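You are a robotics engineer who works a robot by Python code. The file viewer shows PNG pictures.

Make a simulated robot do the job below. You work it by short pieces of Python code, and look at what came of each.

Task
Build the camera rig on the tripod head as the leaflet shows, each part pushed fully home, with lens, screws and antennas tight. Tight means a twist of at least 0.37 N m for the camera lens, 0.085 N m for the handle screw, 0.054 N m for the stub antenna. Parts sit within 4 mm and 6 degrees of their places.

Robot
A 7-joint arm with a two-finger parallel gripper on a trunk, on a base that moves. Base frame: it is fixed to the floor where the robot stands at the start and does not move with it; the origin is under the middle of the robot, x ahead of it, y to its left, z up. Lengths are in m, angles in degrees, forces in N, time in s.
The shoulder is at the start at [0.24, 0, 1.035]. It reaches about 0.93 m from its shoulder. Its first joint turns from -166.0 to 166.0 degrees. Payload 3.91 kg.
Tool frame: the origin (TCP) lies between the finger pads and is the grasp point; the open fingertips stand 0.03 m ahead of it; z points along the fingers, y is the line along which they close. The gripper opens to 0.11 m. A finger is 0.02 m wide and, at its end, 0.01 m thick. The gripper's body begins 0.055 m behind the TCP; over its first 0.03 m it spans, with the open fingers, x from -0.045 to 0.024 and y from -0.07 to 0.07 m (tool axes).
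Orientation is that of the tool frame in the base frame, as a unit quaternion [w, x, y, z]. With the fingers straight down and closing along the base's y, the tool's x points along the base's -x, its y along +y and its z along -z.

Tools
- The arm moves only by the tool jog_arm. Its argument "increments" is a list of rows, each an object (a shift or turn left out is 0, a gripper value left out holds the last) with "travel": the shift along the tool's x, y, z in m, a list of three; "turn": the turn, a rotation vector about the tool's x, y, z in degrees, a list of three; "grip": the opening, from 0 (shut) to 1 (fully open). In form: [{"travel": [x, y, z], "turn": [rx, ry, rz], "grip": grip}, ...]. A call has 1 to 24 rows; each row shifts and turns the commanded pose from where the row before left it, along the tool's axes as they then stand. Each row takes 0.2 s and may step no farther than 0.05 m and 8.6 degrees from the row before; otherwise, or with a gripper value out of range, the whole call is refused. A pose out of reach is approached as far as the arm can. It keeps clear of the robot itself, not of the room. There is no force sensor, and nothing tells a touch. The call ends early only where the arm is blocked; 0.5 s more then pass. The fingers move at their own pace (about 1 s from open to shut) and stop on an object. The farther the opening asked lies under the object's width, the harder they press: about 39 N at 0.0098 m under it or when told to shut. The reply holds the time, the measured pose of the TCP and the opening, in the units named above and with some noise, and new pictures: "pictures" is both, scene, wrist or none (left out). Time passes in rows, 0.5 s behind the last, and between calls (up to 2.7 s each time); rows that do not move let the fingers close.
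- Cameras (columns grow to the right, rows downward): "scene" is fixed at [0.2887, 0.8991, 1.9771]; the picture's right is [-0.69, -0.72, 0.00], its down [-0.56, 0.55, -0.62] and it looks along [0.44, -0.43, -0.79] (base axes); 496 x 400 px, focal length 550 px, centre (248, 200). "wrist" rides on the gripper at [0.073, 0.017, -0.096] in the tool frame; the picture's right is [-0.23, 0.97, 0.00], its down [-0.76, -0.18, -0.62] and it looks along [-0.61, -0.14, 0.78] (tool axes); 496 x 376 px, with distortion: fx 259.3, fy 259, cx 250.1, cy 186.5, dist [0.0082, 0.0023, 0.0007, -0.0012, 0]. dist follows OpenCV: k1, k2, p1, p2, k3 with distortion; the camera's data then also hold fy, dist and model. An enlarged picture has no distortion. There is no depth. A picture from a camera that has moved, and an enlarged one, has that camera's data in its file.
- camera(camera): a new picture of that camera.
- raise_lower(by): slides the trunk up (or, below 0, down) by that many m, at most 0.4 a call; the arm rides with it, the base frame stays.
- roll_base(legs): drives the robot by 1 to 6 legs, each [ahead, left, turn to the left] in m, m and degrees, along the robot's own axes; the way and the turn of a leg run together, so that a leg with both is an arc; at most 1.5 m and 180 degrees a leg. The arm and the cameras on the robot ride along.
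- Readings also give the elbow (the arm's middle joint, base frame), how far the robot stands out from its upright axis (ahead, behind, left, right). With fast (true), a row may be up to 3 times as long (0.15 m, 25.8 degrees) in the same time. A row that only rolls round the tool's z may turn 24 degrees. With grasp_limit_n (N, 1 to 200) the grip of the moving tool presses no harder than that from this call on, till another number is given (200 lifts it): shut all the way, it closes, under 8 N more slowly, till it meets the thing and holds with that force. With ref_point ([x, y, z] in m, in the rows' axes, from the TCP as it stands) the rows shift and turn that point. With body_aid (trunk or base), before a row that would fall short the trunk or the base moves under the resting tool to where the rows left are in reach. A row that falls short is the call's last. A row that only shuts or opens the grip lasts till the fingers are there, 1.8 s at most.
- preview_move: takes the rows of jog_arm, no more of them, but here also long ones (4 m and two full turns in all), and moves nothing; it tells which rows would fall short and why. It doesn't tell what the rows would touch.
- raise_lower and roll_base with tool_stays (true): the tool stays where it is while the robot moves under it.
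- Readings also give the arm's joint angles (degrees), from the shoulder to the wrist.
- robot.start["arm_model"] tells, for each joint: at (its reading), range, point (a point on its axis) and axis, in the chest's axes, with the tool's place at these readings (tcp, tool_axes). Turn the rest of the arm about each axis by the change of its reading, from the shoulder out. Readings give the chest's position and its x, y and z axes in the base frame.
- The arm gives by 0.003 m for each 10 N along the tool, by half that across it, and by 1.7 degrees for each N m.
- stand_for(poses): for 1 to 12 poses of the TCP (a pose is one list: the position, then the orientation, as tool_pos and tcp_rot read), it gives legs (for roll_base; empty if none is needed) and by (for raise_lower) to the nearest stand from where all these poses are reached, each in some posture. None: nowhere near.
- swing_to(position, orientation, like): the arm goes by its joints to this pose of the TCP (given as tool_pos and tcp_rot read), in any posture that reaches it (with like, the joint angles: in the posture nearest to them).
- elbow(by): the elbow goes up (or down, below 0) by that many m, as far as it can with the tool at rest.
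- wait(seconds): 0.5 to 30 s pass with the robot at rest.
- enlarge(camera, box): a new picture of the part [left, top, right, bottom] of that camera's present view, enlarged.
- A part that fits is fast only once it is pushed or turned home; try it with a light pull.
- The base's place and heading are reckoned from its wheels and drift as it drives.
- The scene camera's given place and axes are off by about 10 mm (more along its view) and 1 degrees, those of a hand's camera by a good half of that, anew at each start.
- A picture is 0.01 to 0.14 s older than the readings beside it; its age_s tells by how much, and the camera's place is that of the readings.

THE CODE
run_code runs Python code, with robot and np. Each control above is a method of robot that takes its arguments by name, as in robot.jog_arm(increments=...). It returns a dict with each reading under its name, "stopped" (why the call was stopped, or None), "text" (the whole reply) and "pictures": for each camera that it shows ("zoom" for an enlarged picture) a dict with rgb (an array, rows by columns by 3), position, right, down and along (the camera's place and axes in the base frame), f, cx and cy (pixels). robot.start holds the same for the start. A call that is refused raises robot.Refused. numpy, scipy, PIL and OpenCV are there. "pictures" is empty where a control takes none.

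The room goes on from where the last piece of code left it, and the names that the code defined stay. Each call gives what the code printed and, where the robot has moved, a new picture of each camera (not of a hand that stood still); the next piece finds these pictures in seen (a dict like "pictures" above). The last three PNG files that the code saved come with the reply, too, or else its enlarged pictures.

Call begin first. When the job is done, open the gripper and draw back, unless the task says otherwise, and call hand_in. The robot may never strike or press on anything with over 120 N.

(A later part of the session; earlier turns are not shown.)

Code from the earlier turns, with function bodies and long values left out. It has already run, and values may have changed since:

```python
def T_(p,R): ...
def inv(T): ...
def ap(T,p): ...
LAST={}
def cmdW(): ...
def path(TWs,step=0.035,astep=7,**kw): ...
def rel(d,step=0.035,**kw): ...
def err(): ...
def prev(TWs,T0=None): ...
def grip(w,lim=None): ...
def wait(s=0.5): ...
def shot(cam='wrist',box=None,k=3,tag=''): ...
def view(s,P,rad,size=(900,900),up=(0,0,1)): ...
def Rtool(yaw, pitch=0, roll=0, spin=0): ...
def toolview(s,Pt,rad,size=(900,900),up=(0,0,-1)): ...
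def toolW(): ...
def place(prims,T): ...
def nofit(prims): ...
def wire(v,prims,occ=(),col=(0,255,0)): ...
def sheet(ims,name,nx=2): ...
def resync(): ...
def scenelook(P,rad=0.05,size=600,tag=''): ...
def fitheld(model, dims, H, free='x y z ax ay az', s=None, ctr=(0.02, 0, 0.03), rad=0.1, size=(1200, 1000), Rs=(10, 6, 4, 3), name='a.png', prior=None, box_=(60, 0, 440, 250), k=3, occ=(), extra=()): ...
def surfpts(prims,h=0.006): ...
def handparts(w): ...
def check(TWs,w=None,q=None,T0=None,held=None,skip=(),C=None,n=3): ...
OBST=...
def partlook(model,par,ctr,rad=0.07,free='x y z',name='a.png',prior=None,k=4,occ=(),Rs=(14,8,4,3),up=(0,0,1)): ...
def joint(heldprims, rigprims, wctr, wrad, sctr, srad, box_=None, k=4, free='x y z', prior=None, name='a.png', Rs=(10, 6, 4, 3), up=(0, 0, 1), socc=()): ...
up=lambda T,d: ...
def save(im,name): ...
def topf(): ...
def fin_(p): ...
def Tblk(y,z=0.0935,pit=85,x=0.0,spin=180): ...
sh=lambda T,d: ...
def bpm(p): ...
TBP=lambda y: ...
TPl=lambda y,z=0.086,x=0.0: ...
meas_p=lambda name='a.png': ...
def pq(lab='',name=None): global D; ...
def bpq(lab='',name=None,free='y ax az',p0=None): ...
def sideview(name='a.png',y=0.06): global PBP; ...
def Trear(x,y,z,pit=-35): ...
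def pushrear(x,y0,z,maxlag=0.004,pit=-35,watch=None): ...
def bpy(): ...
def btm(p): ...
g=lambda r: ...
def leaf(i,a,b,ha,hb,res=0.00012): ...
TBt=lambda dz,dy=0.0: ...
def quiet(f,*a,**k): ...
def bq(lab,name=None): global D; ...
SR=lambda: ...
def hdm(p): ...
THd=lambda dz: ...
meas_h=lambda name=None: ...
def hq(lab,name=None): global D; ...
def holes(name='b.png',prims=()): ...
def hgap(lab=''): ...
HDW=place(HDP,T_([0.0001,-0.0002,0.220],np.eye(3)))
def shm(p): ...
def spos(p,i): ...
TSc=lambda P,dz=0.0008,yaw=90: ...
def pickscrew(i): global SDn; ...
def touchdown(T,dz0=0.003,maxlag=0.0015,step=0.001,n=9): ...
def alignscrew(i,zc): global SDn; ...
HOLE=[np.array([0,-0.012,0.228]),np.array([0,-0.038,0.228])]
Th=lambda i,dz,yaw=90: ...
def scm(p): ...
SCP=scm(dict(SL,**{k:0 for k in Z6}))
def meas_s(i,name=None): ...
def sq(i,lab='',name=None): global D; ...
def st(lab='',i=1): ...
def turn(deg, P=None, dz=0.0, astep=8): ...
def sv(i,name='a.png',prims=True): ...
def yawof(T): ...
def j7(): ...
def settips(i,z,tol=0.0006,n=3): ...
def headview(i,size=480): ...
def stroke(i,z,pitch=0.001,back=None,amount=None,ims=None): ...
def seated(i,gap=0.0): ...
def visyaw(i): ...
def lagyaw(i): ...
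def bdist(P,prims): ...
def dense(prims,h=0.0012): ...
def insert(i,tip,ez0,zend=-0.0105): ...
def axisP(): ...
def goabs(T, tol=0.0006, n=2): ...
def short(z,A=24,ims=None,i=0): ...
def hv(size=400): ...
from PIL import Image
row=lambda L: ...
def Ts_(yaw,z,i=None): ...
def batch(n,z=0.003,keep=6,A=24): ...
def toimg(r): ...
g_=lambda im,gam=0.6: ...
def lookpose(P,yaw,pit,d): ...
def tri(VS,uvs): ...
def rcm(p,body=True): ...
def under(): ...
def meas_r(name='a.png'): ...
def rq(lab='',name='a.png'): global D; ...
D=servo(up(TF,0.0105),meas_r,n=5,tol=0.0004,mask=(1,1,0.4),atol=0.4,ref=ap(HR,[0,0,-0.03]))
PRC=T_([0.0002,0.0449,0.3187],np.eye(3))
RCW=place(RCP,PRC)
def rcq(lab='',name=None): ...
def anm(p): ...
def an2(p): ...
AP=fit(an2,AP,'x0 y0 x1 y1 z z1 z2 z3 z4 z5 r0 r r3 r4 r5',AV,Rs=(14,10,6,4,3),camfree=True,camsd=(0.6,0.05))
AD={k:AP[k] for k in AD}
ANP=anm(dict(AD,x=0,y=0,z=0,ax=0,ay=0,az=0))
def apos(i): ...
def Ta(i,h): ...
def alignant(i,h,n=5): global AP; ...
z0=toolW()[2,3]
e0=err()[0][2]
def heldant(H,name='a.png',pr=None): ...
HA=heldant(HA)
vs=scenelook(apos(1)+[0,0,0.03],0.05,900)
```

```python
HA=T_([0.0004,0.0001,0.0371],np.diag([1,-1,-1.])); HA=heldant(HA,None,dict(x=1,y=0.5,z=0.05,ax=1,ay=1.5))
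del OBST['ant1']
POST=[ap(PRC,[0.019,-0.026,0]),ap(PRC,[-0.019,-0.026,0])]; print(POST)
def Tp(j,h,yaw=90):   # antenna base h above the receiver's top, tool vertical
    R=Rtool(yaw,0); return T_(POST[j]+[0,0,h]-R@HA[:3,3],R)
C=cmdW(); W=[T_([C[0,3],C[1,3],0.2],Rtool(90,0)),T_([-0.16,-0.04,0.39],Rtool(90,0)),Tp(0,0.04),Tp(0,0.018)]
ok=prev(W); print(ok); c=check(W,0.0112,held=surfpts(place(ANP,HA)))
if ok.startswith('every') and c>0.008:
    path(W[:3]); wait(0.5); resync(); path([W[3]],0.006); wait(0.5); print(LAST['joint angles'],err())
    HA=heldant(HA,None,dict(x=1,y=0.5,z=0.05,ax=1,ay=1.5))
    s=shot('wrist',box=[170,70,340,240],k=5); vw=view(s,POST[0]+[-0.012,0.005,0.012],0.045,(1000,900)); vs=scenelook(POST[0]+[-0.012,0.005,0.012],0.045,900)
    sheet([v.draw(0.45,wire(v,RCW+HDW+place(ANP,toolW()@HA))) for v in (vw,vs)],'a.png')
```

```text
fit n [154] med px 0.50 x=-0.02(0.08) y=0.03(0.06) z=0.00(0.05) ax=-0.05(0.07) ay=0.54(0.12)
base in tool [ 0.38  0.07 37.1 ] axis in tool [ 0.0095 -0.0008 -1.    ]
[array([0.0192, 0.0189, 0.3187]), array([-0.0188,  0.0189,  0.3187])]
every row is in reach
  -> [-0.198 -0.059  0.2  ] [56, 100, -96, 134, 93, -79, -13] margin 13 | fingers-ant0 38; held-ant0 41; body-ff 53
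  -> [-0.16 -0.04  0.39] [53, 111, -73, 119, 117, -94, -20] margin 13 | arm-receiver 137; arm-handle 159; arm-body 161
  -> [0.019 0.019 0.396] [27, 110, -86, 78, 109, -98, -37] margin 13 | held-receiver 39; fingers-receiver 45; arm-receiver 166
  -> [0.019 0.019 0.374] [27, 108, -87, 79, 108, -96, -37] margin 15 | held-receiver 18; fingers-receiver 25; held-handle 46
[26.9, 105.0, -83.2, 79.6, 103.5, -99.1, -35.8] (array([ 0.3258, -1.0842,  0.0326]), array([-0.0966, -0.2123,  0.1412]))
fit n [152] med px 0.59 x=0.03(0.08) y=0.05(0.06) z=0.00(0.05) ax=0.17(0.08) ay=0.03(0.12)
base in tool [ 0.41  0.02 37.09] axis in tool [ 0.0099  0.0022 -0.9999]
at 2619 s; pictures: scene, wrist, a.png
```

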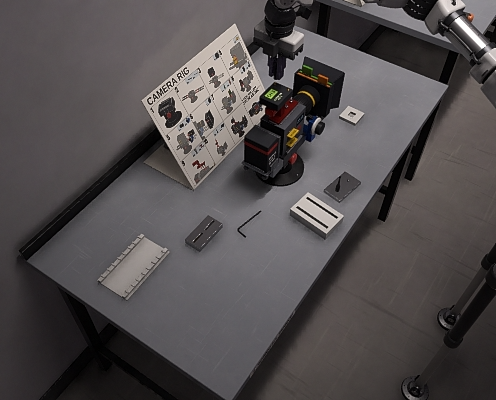

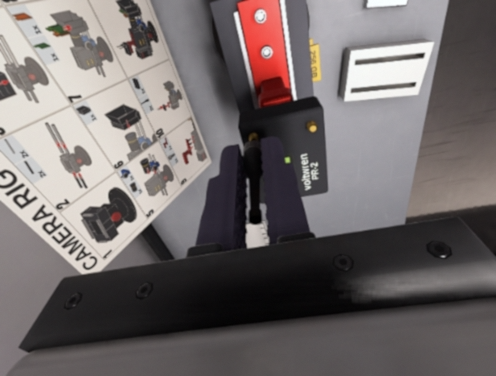

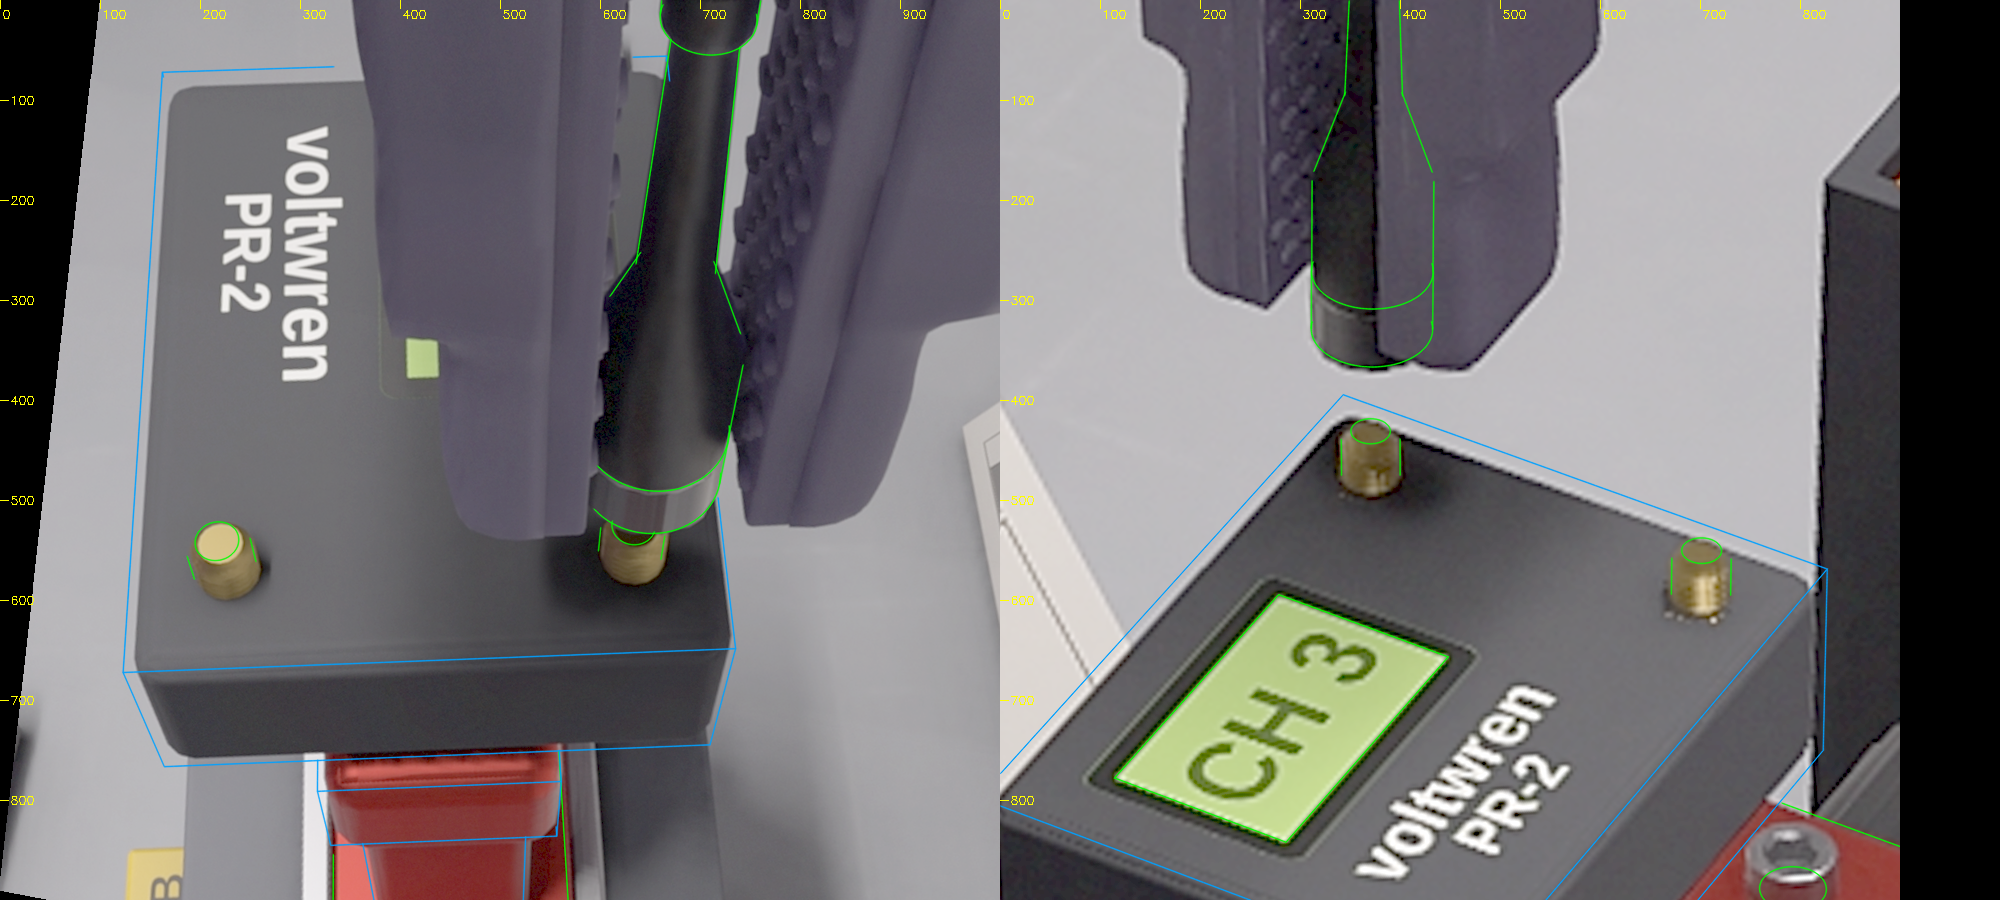

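```python
SCRW=sum([place(SCP[:1],T_(HOLE[i],np.eye(3))) for i in (0,1)],[])
EXTRA=[]
def meas_a(j,name='a.png'):
    hp=place(ANP,HA)+nofit(handparts(LAST['gripper_width']+0.0005)['fingers'])
    return quiet(joint,hp,RCW+HDW+SCRW+EXTRA,[0,0.01,0.315],0.05,POST[j]*[0.4,1,1]+[0,0.008,0.006],0.042,box_=(175,25,345,185) if j==0 else (160,25,330,185),k=5,free='x y z',name=name,Rs=(12,8,5,3),prior=dict(sx=0.6,sy=0.6,sz=0.6))
def aq(j,lab='',name='a.png'):
    global D
    D=meas_a(j,name); b=ap(inv(D)@toolW()@HA,[0,0,0])-POST[j]; e,a=err(); T=toolW(); axw=(T@HA)[:3,2]
    print(lab,'base',(b*1e3).round(2),'D',(D[:3,3]*1e3).round(1),'| tool z %.2f'%(T[2,3]*1e3),'err',e.round(1),'lean',np.degrees(axw[:2]).round(2),'w',LAST['gripper_width']); return b
b=aq(0,'start')
for k in range(7):
    e=np.array([0,0,0.0088])-b
    if np.abs(e[:2]).max()<0.0004 and abs(e[2])<0.0009: break
    rel(e*[0.6,0.6,0.75],0.004); wait(0.5); b=aq(0,str(k))
```

```text
start base [ 0.21 -0.94 18.04] D [ 0.3 -0.2  0. ] | tool z 373.83 err [ 0.3 -1.1  0. ] lean [-0.34 -0.47] w 0.0112
0 base [-0.14 -0.4  10.97] D [0.5 0.5 0.5] | tool z 367.27 err [ 0.2 -0.4  0.4] lean [-0.37 -0.51] w 0.0112
1 base [0.69 0.26 8.87] D [0.3 0.1 0.9] | tool z 365.60 err [ 0.8 -0.4  0.4] lean [-0.39 -0.48] w 0.0112
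2 base [0.68 0.2  9.  ] D [0.3 0.1 0.9] | tool z 365.67 err [ 1.2 -0.3  0.5] lean [-0.39 -0.48] w 0.0112
3 base [-0.72  0.5   8.96] D [0.  0.2 0.5] | tool z 365.27 err [-0.   0.2  0.2] lean [-0.36 -0.52] w 0.0112
4 base [-0.71  0.53  8.93] D [0.1 0.2 0.5] | tool z 365.23 err [-0.4  0.5  0.3] lean [-0.36 -0.52] w 0.0112
5 base [-0.08 -0.42  8.97] D [ 0.4 -0.   0.7] | tool z 365.45 err [ 0.1 -0.2  0.6] lean [-0.31 -0.49] w 0.0112
6 base [0.74 0.21 8.83] D [0.1 0.3 1. ] | tool z 365.65 err [0.6 0.4 1. ] lean [-0.33 -0.49] w 0.0112
at 2625 s; pictures: scene, wrist, a.png
```

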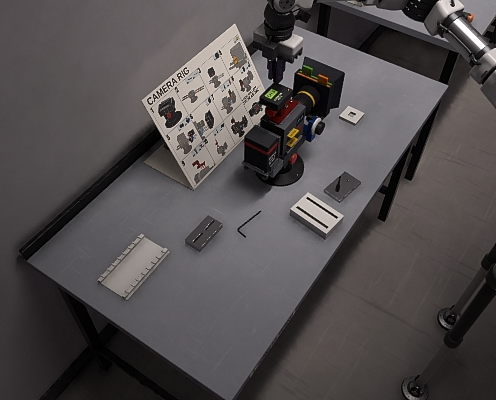

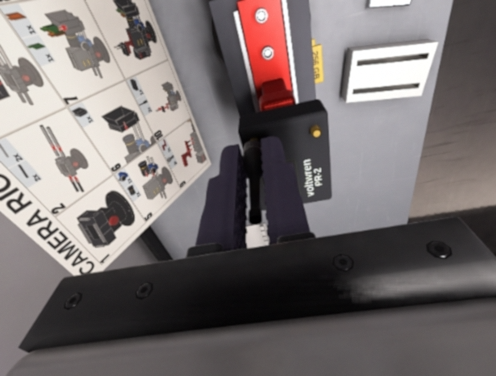

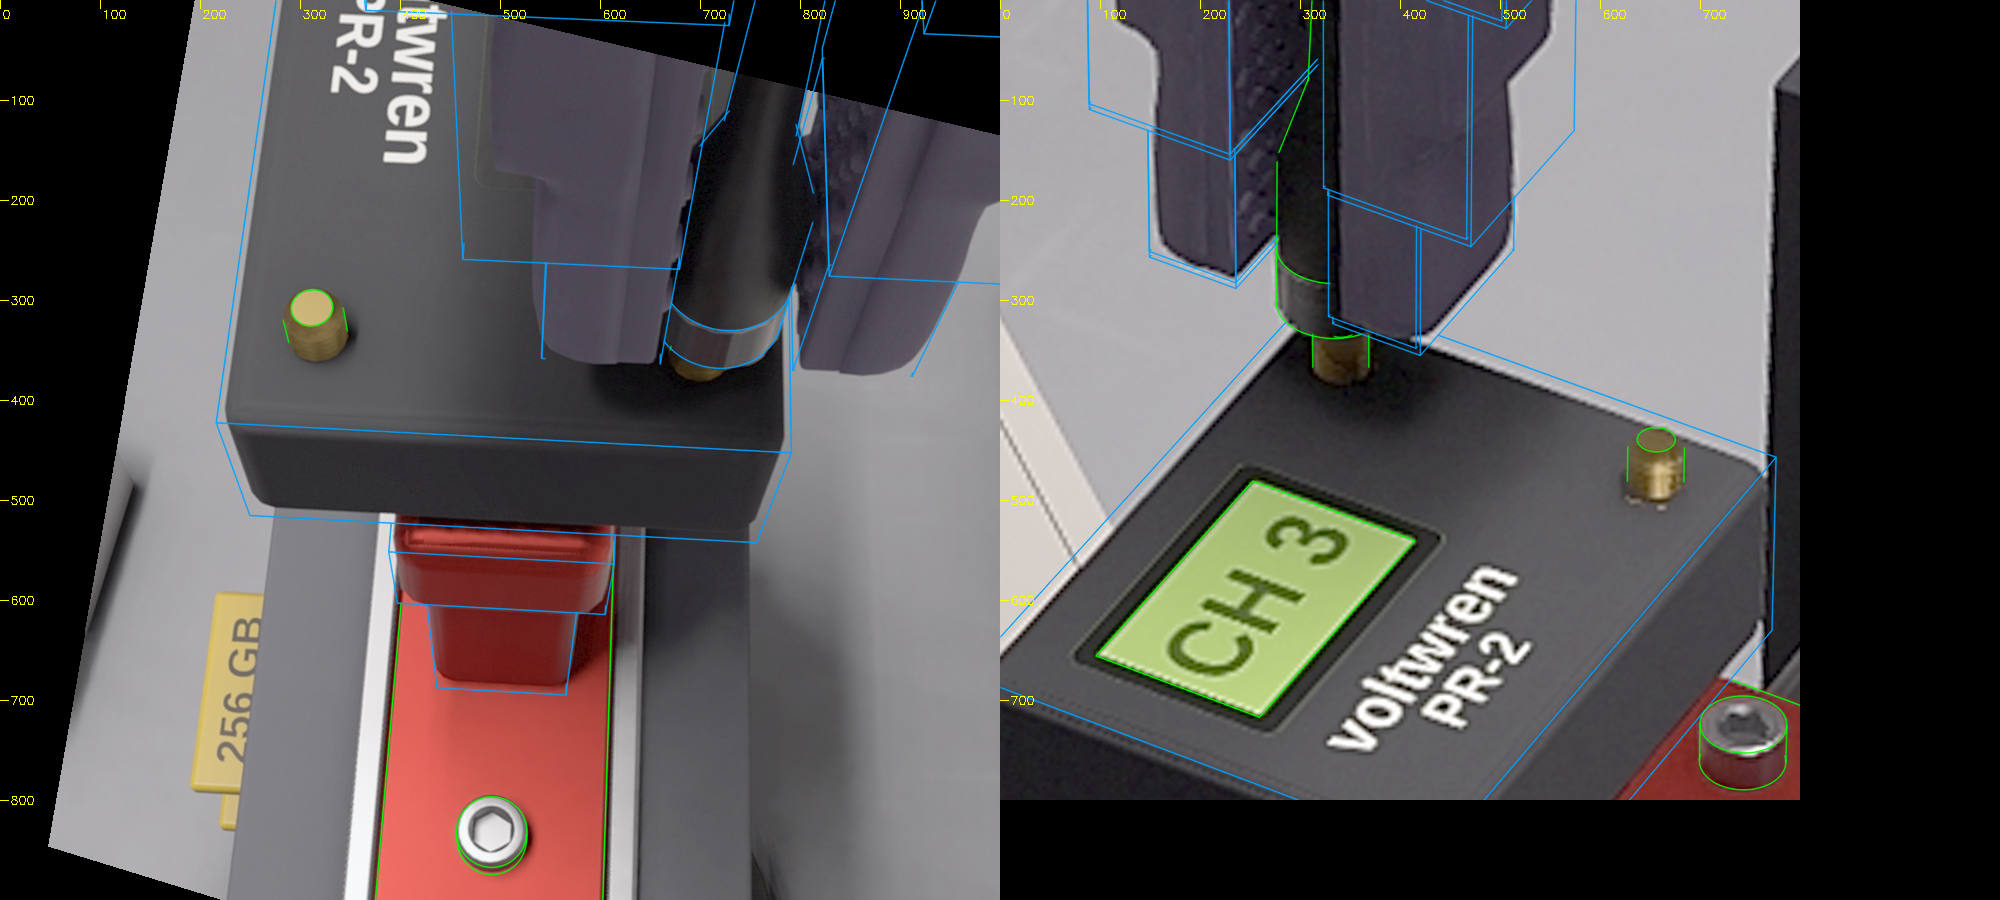

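```python
def seat(j,b,ez0):
    for k in range(14):
        off=np.hypot(b[0],b[1]); lat=b[2]>0.0045
        dz=-0.0012 if (b[2]>0.0078 or b[2]<0.0056 or off<0.0008) else 0
        rel([-0.4*b[0]*(abs(b[0])>0.0003)*lat,-0.4*b[1]*(abs(b[1])>0.0003)*lat,dz],0.003); wait(0.5); b=aq(j,str(k))
        if err()[0][2]-ez0>1.3 or b[2]<0.0005: print('stop'); break
    return b
ez0=0.45; b=seat(0,b,ez0); rcq('check')
```

```text
0 base [0.13 0.99 6.7 ] D [-0.2 -0.2 -0.5] | tool z 362.03 err [-0.   0.8 -1.5] lean [-0.33 -0.44] w 0.0112
1 base [-0.15 -0.38  7.74] D [ 0.5 -0.7  0.4] | tool z 363.98 err [ 0.4 -0.8  0.5] lean [-0.34 -0.47] w 0.0112
2 base [-0.69  0.47  6.69] D [0.3 0.6 0.7] | tool z 363.20 err [-0.3  1.2  0.9] lean [-0.34 -0.5 ] w 0.0112
3 base [-0.1  -0.39  5.61] D [0.1 0.4 0.8] | tool z 362.21 err [-0.2  0.4 -0.1] lean [-0.36 -0.5 ] w 0.0112
4 base [-0.13 -0.3   4.63] D [ 0.3 -0.3  0.9] | tool z 361.35 err [-0.1 -0.4  0.2] lean [-0.38 -0.48] w 0.0112
5 base [-0.04  0.05  2.83] D [-0.3  0.1  0.9] | tool z 359.56 err [-0.5  0.2 -0.3] lean [-0.25 -0.52] w 0.0111
6 base [-0.07  0.08  2.79] D [-0.2 -0.   0.8] | tool z 359.41 err [-0.5  0.1  0.7] lean [-0.31 -0.5 ] w 0.0111
7 base [-0.04  0.09  2.77] D [-0.2  0.1  0.9] | tool z 359.49 err [-0.4  0.4  2. ] lean [-0.25 -0.44] w 0.0111
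stop
check receiver [ 0.22 -0.11  0.03] [ 0.13 -0.27  0.24]
at 2633 s; pictures: scene, wrist, a.png
```

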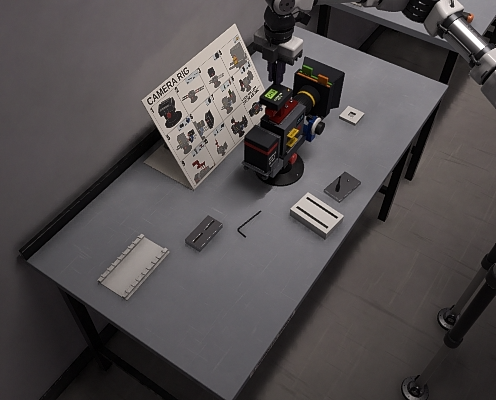

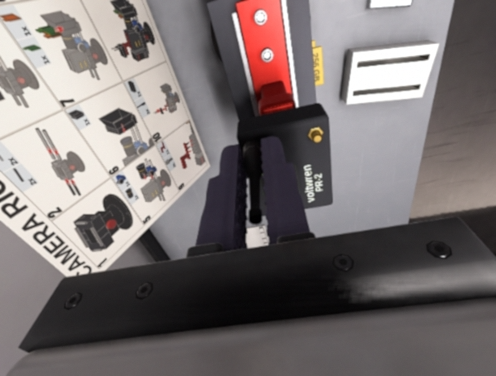

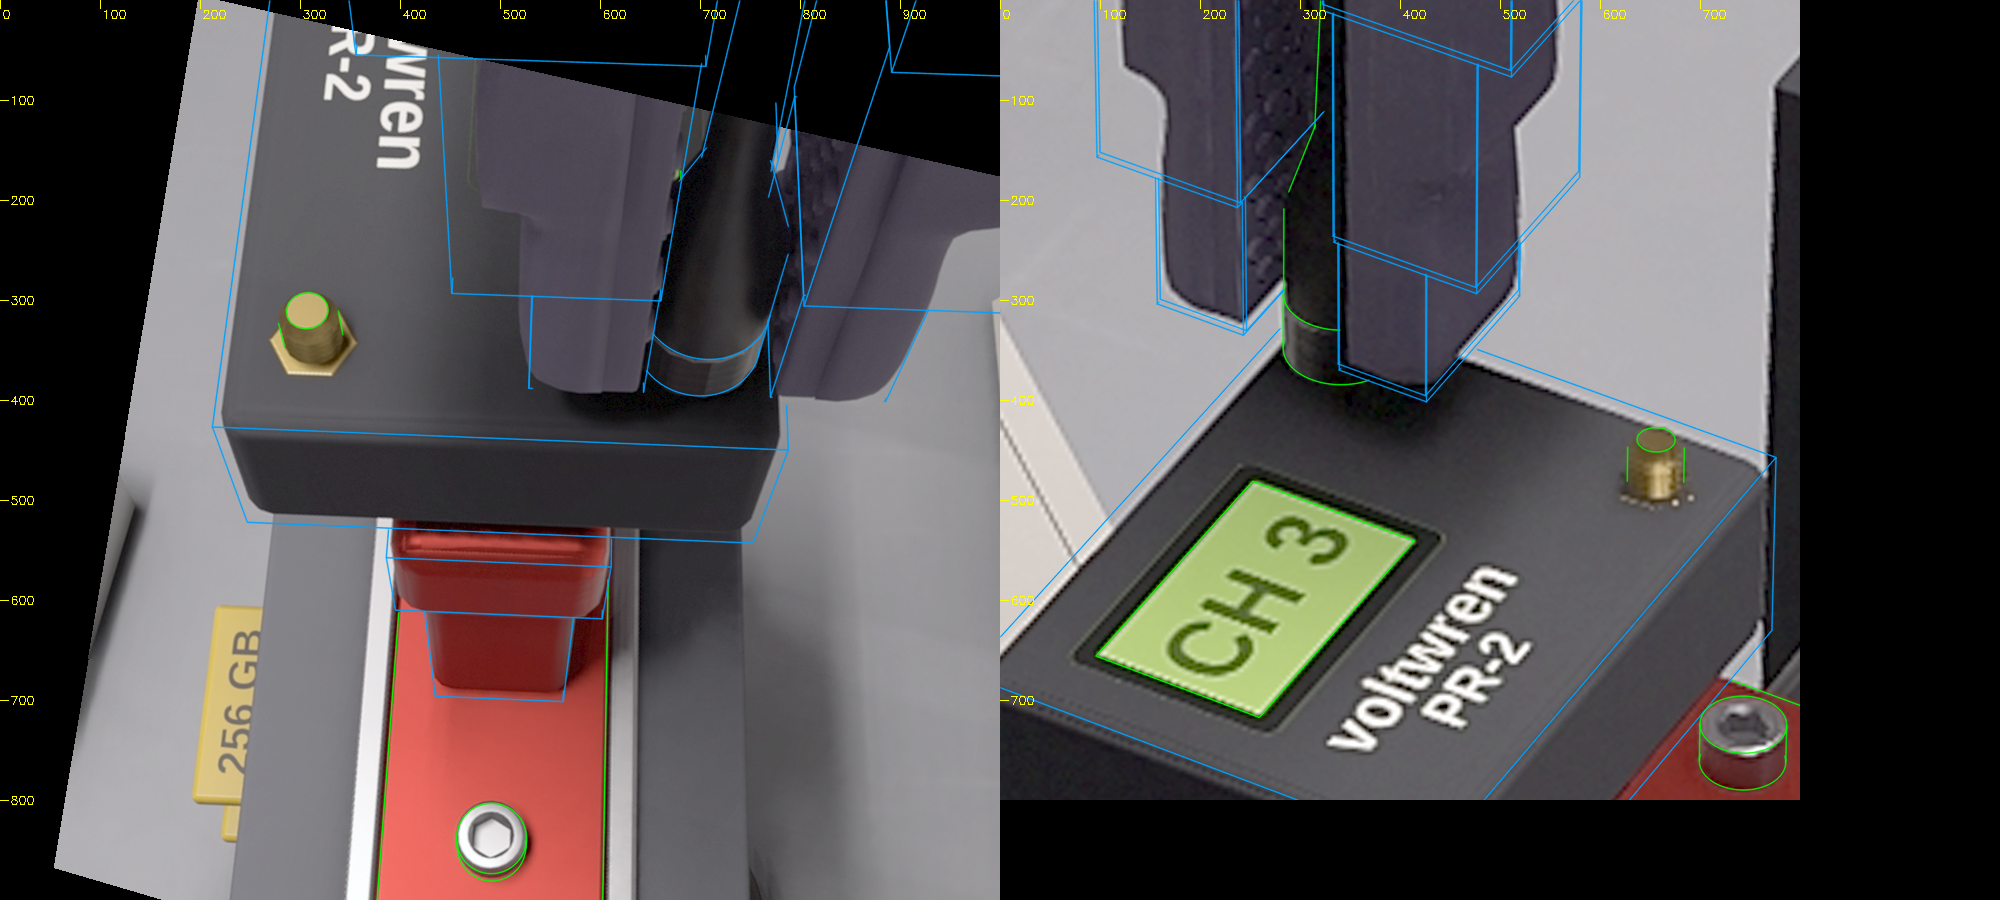

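```python
def ast(j,lab=''):
    T=toolW(); e,a=err(); yaw=np.degrees(np.arctan2(-T[1,0],-T[0,0])); print(lab,'tips',((ap(T,[0,0,0.03])-POST[j])*1e3).round(2),'yaw %.1f'%yaw,'err',e.round(1),a.round(2),'w',LAST['gripper_width'],'J',np.round(LAST['joint angles']).astype(int).tolist())
def nv(size=400):
    s=shot('wrist',box=[220,118,285,183],k=6); v,T=toolview(s,(0,0,0.031),0.011,(size,size)); return np.array(v.draw(0.35))[...,:3]
ims=[nv()]; ast(0,'start')
for k in range(2):
    turn(52.5,ap(cmdW(),[0.0005,0,0.027]),-0.0001); wait(0.5); ast(0,'turned'); ims.append(nv()); rcq()
for k in range(4):
    rel([0,0,0.001],0.002); wait(0.5); ast(0,'pull')
e=err()[0][2]; rel([0,0,e/1e3],0.002); wait(0.5); ast(0,'neutral'); rcq('','a.png')
save(np.hstack(ims),'b.png')
```

```text
start tips [-0.25  0.66 10.79] yaw 90.1 err [-0.4  0.4  2. ] [-0.13 -0.12  0.12] w 0.0111 J [27, 104, -84, 80, 102, -98, -35]
turned tips [-0.3   0.16 10.69] yaw 37.4 err [-0.8 -0.   2. ] [-0.04 -0.03 -0.14] w 0.0111 J [27, 107, -87, 80, 106, -95, 17]
 receiver [ 0.15 -0.04  0.02] [ 0.29 -0.29  0.36]
turned tips [-0.22  1.04 10.67] yaw -15.1 err [-0.7  1.2  2.1] [ 0.11  0.28 -0.12] w 0.0111 J [27, 110, -91, 80, 110, -93, 68]
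 receiver [ 0.2  -0.06  0.02] [0.28 0.   0.27]
pull tips [-0.3   0.89 10.71] yaw -15.1 err [-0.8  1.1  1.1] [ 0.16  0.23 -0.15] w 0.0114 J [27, 110, -91, 80, 110, -93, 68]
pull tips [-0.26  1.04 10.81] yaw -15.1 err [-0.7  1.2  0.2] [ 0.19  0.23 -0.14] w 0.0114 J [27, 110, -91, 80, 110, -93, 68]
pull tips [-0.27  0.98 10.77] yaw -15.1 err [-0.7  1.1 -0.8] [ 0.17  0.31 -0.06] w 0.0114 J [27, 110, -91, 80, 110, -93, 68]
pull tips [ 0.21  0.35 10.64] yaw -15.1 err [-0.2  0.5 -2. ] [ 0.15  0.34 -0.08] w 0.0112 J [27, 110, -91, 80, 110, -93, 68]
neutral tips [ 0.21  0.52 10.82] yaw -15.1 err [-0.2  0.7  0.2] [ 0.2   0.3  -0.08] w 0.0114 J [27, 110, -91, 80, 110, -93, 68]
 receiver [ 0.19 -0.06  0.02] [ 0.29 -0.08  0.27]
at 2642 s; pictures: scene, wrist, a.png, b.png
```

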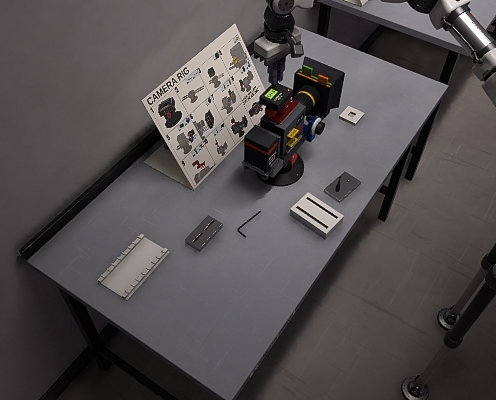

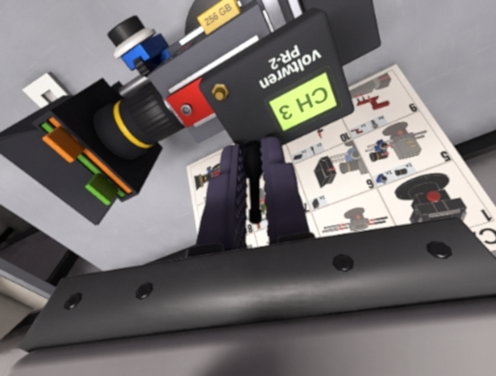

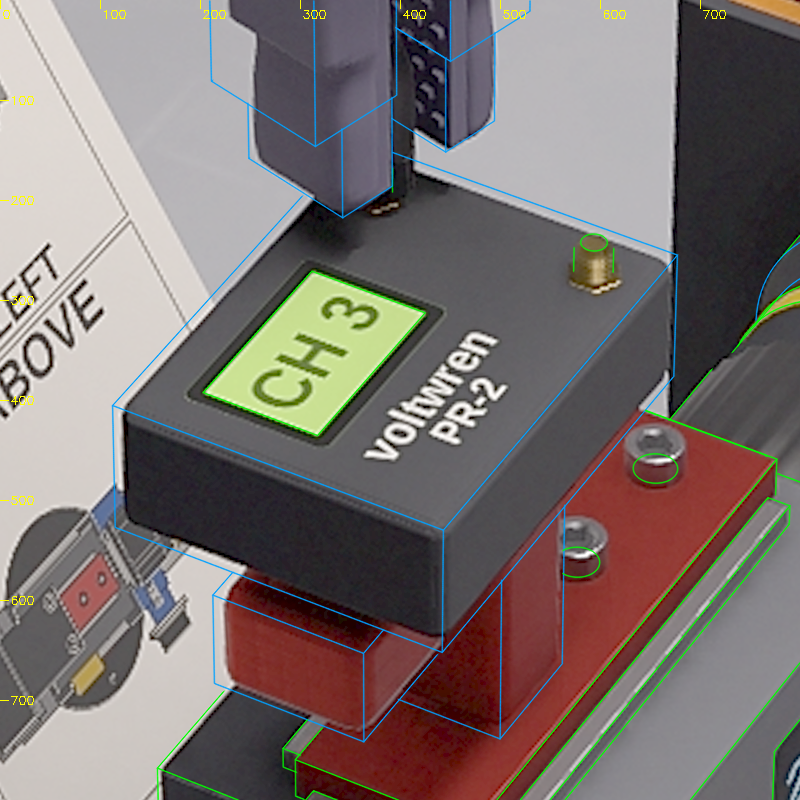

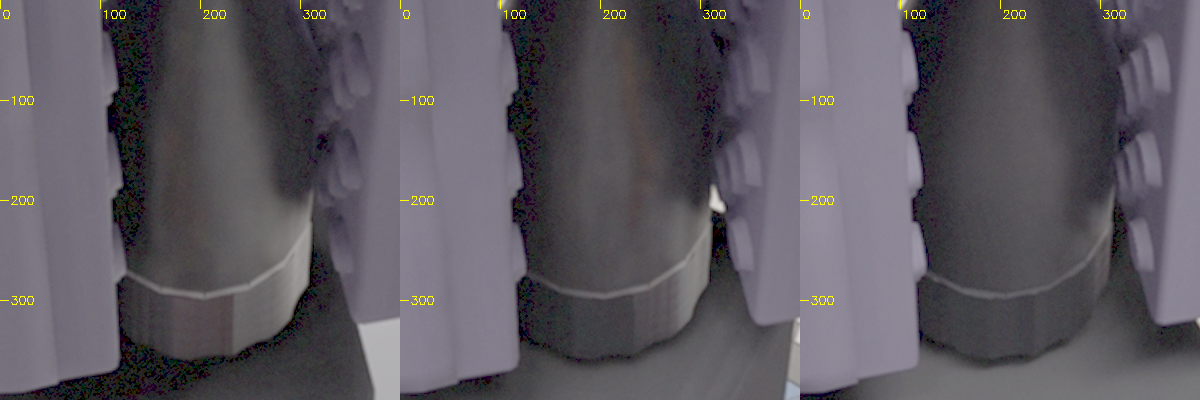

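```python
PAXA=[np.array([-0.0001,0.0002]),np.array([-0.0001,0.0002])]
def Tq(j,yaw,z):
    R=Rtool(yaw,0); return T_(POST[j]+np.r_[PAXA[j],z]-R@np.array([0,0,0.03]),R)
def astroke(j,z=0.0085,A=52.5,ims=None,force=20,rs=True):
    grip(0.02); wait(0.5)
    if rs: wait(0.5); resync()
    C=cmdW(); y0=np.degrees(np.arctan2(-C[1,0],-C[0,0])); y0=y0+360*(y0<-100); n=max(1,int(np.ceil(abs(90+A-y0)/8)))
    path([Tq(j,y0+(90+A-y0)*k/n,z) for k in range(1,n+1)],0.006,8.4)
    e=goabs(Tq(j,90+A,z),0.0006,3); e0=err()[0]
    grip(0.0,force); wait(0.5); w0=LAST['gripper_width']; p0=(ap(toolW(),[0,0,0.03])-POST[j])*1e3
    if ims is not None: ims.append(nv())
    turn(2*A,ap(cmdW(),[0,0,0.03]),-0.0007*2*A/360); wait(0.5)
    p1=(ap(toolW(),[0,0,0.03])-POST[j])*1e3; ee,a=err()
    if ims is not None: ims.append(nv())
    print('e',(e*1e3).round(1),'closed',p0.round(1),w0,'-> turned',p1.round(1),'err',e0.round(1),ee.round(1),a.round(2),'w',LAST['gripper_width'],'J',np.round(LAST['joint angles']).astype(int).tolist()); rcq('    ')
def abatch(j,n,**kw):
    ims=[]
    for k in range(n): astroke(j,ims=ims,**kw)
    r_=lambda L: np.hstack([t[140:400,80:340] for t in L[-7:]])
    out=np.vstack([r_(ims[0::2]),r_(ims[1::2])]); Image.fromarray(out).save('b.png'); rcq('end','a.png')
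abatch(0,4)
```

```text
e [-0.2 -0.1 -0.1] closed [-0.3  0.5  8.7] 0.0117 -> turned [0.5 0.1 8.6] err [-0.3 -0.3 -0.3] [ 0.  -0.4 -0.2] [-0.02  0.07 -0.37] w 0.0117 J [27, 103, -84, 80, 102, -98, 18]
     receiver [ 0.22 -0.07  0.03] [ 0.27 -0.11  0.3 ]
e [ 0.3  0.2 -0.2] closed [-0.3  0.2  8.7] 0.0115 -> turned [-0.   0.4  8.9] err [-0.2 -0.2  0.2] [0.1 0.1 0.6] [ 0.18  0.01 -0.08] w 0.0115 J [27, 104, -85, 81, 104, -97, 17]
     receiver [ 0.21 -0.07  0.03] [ 0.26 -0.27  0.37]
e [0.3 0.4 0.4] closed [-0.3  0.4  8.8] 0.012 -> turned [-0.3  0.3  8.4] err [-0.9  0.  -0.1] [-0.7  0.5  0.5] [0.11 0.14 0.01] w 0.012 J [27, 103, -84, 81, 103, -98, 17]
     receiver [ 0.21 -0.06  0.03] [ 0.31 -0.08  0.33]
e [ 0.1 -0.4 -0.2] closed [-0.1  0.2  8.6] 0.0113 -> turned [0.2 0.1 9.1] err [ 0.1 -0.4  0.8] [ 0.4 -0.9  1.4] [-0.03 -0.12 -0.29] w 0.0113 J [27, 104, -85, 81, 103, -97, 18]
     receiver [ 0.13 -0.08  0.02] [ 0.27 -0.25  0.29]
end receiver [ 0.15 -0.06  0.02] [ 0.24 -0.34  0.32]
at 2698 s; pictures: scene, wrist, b.png, a.png
```

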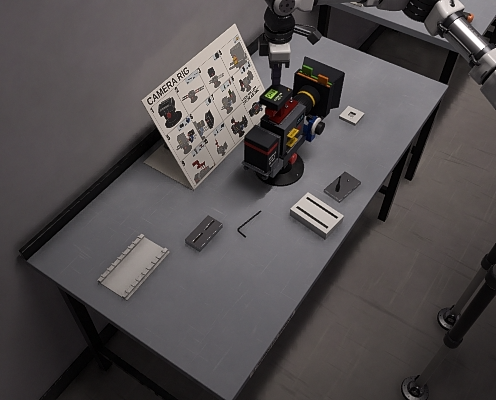

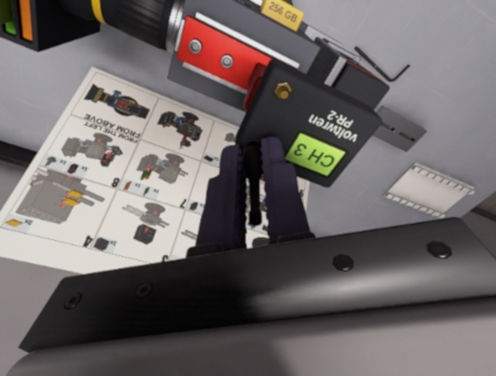

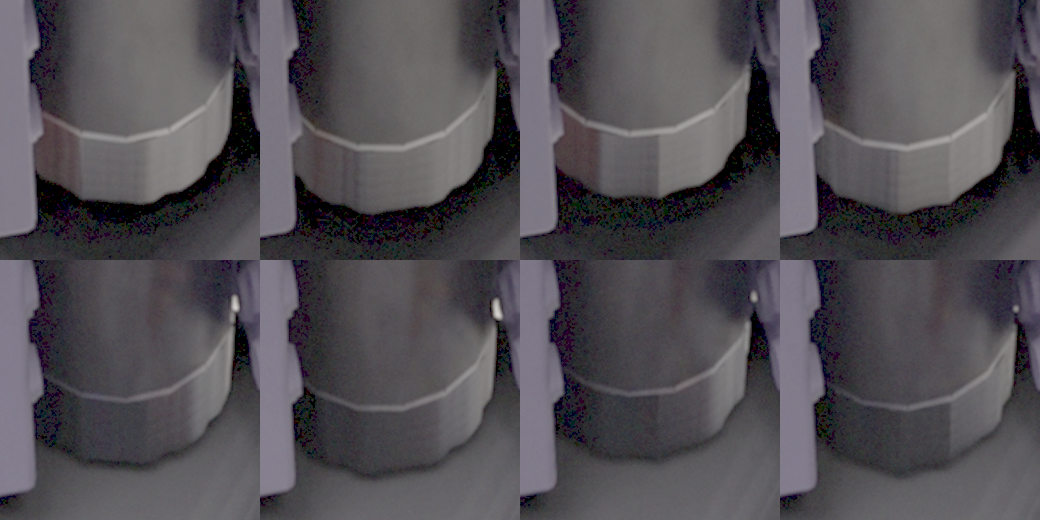

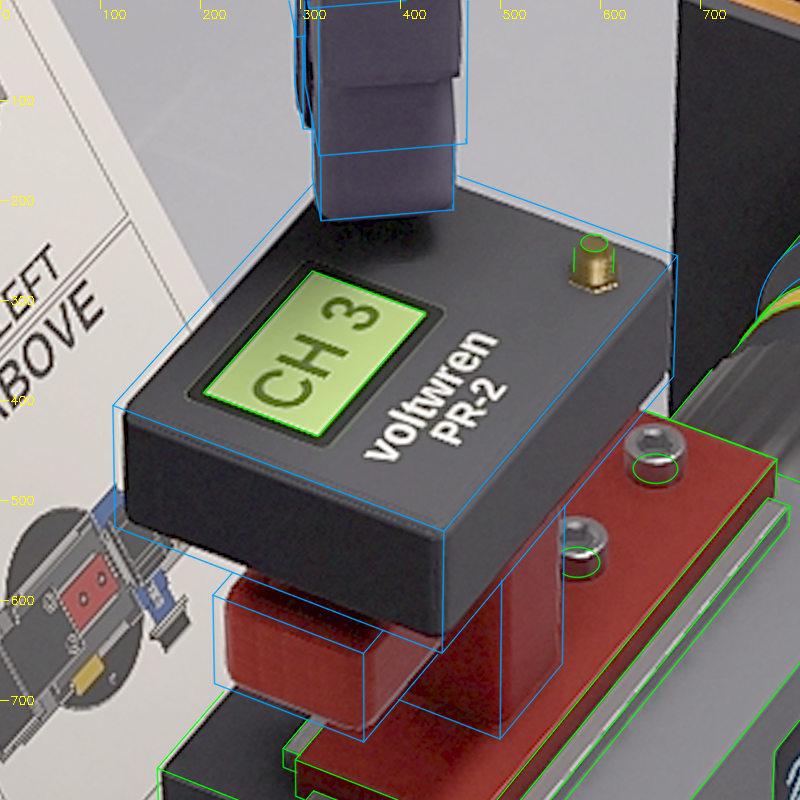

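```python
abatch(0,7)
```

```text
e [0.1 0.5 0.2] closed [-0.1 -0.4  8.3] 0.0115 -> turned [-0.2 -0.4  7.4] err [-0.6 -0.4 -0.1] [-0.7 -0.5 -0.8] [ 0.01  0.24 -0.13] w 0.0114 J [27, 106, -86, 80, 105, -96, 17]
     receiver [ 0.2  -0.06  0.03] [ 0.27 -0.09  0.3 ]
e [-0.5  0.4 -0.2] closed [0.5 0.2 8.7] 0.0112 -> turned [-0.9 -0.5  8.3] err [-0.1 -1.1  0.8] [-1.3 -1.2  0.6] [-0.19  0.28 -0.06] w 0.0112 J [27, 102, -83, 80, 101, -100, 18]
     receiver [ 0.2  -0.07  0.03] [ 0.22 -0.1   0.26]
e [ 0.7 -0.2 -0.6] closed [-0.4  0.8  9.2] 0.0113 -> turned [-0.3  1.   8.8] err [-0.8  0.7  1.1] [-0.3  1.2  1. ] [ 0.37 -0.06 -0.15] w 0.0113 J [27, 103, -83, 81, 102, -99, 18]
     receiver [ 0.21 -0.09  0.03] [ 0.32 -0.26  0.36]
e [0.  0.4 0.7] closed [ 0.2 -0.1  7.9] 0.0114 -> turned [0.  1.3 8.1] err [ 0.1 -0.6 -1. ] [ 0.2  0.8 -0.5] [ 0.13  0.13 -0.03] w 0.0114 J [27, 103, -83, 80, 102, -99, 17]
     receiver [ 0.19 -0.06  0.02] [ 0.3  -0.08  0.33]
e [-0.1 -0.2  0.6] closed [0.2 0.4 8. ] 0.0114 -> turned [-0.2  0.3  8. ] err [ 0.1  0.2 -0.6] [-0.1 -0.  -0.2] [ 0.15 -0.01  0.02] w 0.0114 J [27, 104, -84, 81, 103, -97, 17]
     receiver [ 0.2  -0.08  0.03] [ 0.29 -0.25  0.34]
e [0.1 0.2 0.8] closed [-0.1 -0.   7.9] 0.0115 -> turned [-2.  -0.9  8. ] err [1.2 0.7 0. ] [-0.6 -0.3  0.5] [ 0.04  0.19 -0.1 ] w 0.0111 J [28, 104, -85, 81, 104, -97, 17]
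     receiver [ 0.22 -0.06  0.03] [ 0.32 -0.11  0.34]
e [-0.6  0.3 -0.4] closed [0.5 0.2 9.1] 0.0114 -> turned [-0.3 -0.4  9.1] err [ 0.6 -0.3  0.4] [-0.2 -0.7  0.8] [ 0.28  0.11 -0.1 ] w 0.0114 J [27, 105, -86, 81, 105, -96, 17]
     receiver [ 0.25 -0.03  0.02] [ 0.33 -0.18  0.42]
end receiver [ 0.22 -0.04  0.02] [ 0.34 -0.15  0.41]
at 2793 s; pictures: scene, wrist, b.png, a.png
```

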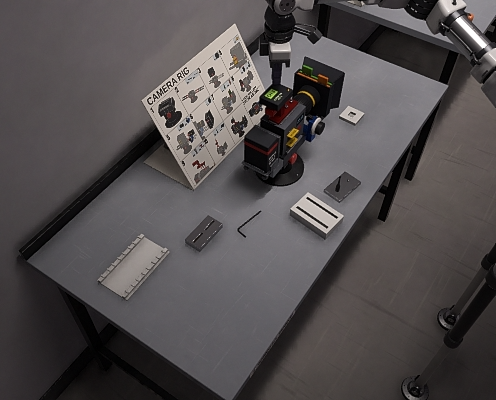

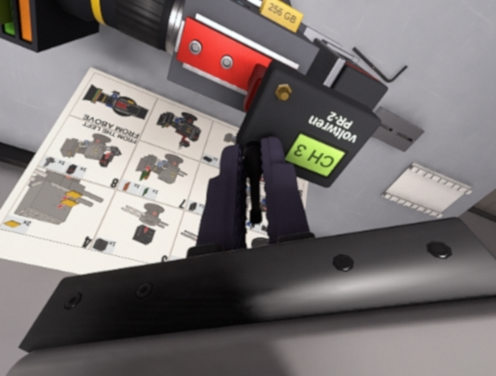

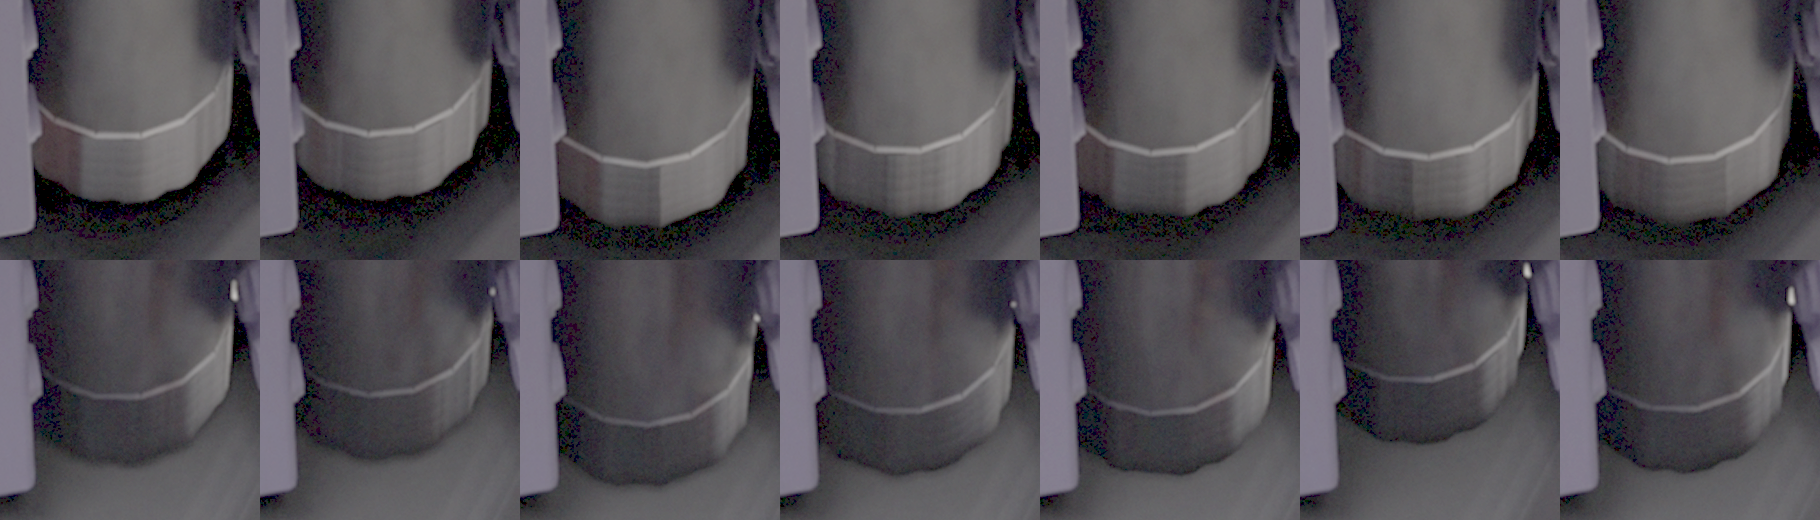

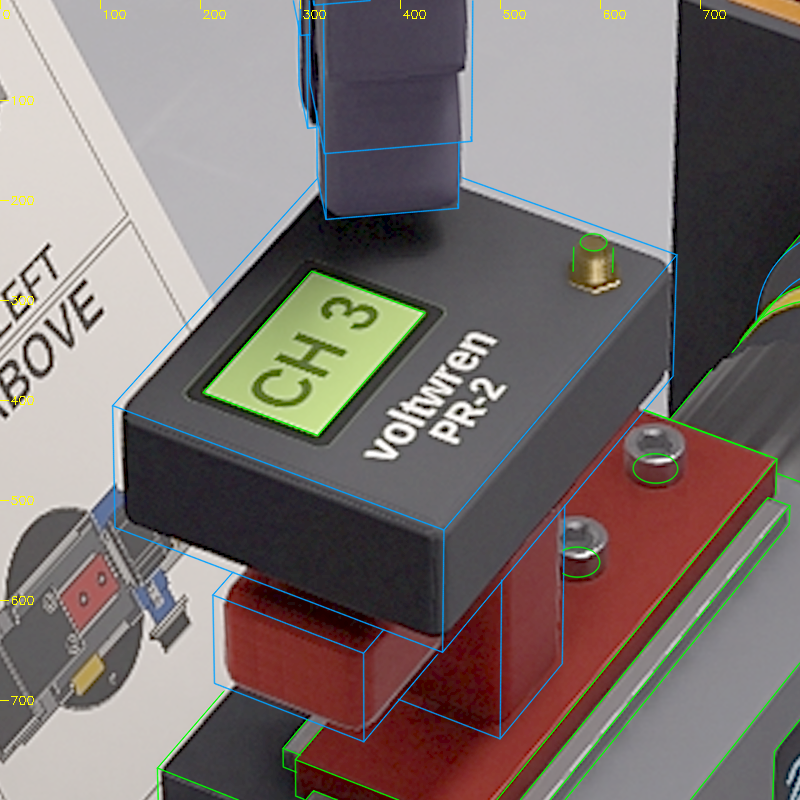

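```python
ims=[]
for k in range(2): astroke(0,ims=ims,z=0.0085)
for k in range(4): astroke(0,ims=ims,z=0.0085,A=7.5)
def show(ims):
    r_=lambda L: np.hstack([t[140:400,80:340] for t in L[-6:]])
    out=np.vstack([r_(ims[0::2]),r_(ims[1::2])]); Image.fromarray(out).resize((int(out.shape[1]*1.25),int(out.shape[0]*1.25)),Image.BICUBIC).save('b.png')
show(ims)
```

```text
e [ 0.5 -0.1  0. ] closed [0.2 0.1 7.9] 0.0114 -> turned [0.2 0.3 8.4] err [-0.1 -0.1  0.4] [ 0.8 -0.1  0.6] [-0.03  0.04  0.17] w 0.0114 J [27, 103, -83, 80, 102, -99, 17]
     receiver [ 0.21 -0.06  0.02] [ 0.31 -0.17  0.36]
e [-0.1  0.1  1.1] closed [0.1 0.1 7.8] 0.0113 -> turned [-0.2  0.2  7.1] err [ 0.3 -0.5 -0.5] [ 0.  -0.3 -0.7] [-0.12  0.01  0.14] w 0.0112 J [27, 104, -84, 81, 103, -98, 17]
     receiver [ 0.23 -0.06  0.03] [ 0.25 -0.16  0.22]
e [ 0.5 -0.5 -0.3] closed [-0.6  0.7  8.9] 0.0114 -> turned [-0.7  0.8  8.7] err [-0.5  0.5  0.3] [-0.6  0.7  0.3] [-0.05  0.01 -0.03] w 0.0114 J [26, 99, -79, 81, 97, -102, -27]
     receiver [ 0.36 -0.11  0.05] [ 0.01 -0.1  -0.19]
e [ 0.2 -0.   0.1] closed [-0.4  0.2  8.5] 0.0115 -> turned [-0.7  1.   8.2] err [-0.2  0.  -0.1] [-0.5  0.8 -0.3] [-0.12  0.17  0.16] w 0.0115 J [27, 106, -87, 80, 106, -96, -28]
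     receiver [ 0.21 -0.07  0.03] [ 0.22 -0.26  0.39]
e [-1.5 -0.7  0.5] closed [0.  0.2 7.7] 0.0113 -> turned [-0.2  0.1  7.8] err [ 0.6  0.4 -1.3] [-1.  -0.4 -1.5] [-0.07  0.22  0.16] w 0.0113 J [27, 106, -87, 80, 106, -96, -29]
     receiver [ 0.32 -0.1   0.04] [ 0.11  0.03 -0.11]
e [0.4 0.4 0.6] closed [-0.5 -0.3  7.9] 0.0117 -> turned [-0.3 -1.5  8.2] err [ 0.2  0.5 -1. ] [ 0.3 -0.8 -0.7] [0.05 0.23 0.23] w 0.0116 J [27, 106, -86, 80, 105, -96, -29]
     receiver [ 0.17 -0.07  0.03] [ 0.3  -0.36  0.58]
at 2858 s; pictures: scene, wrist, b.png
```

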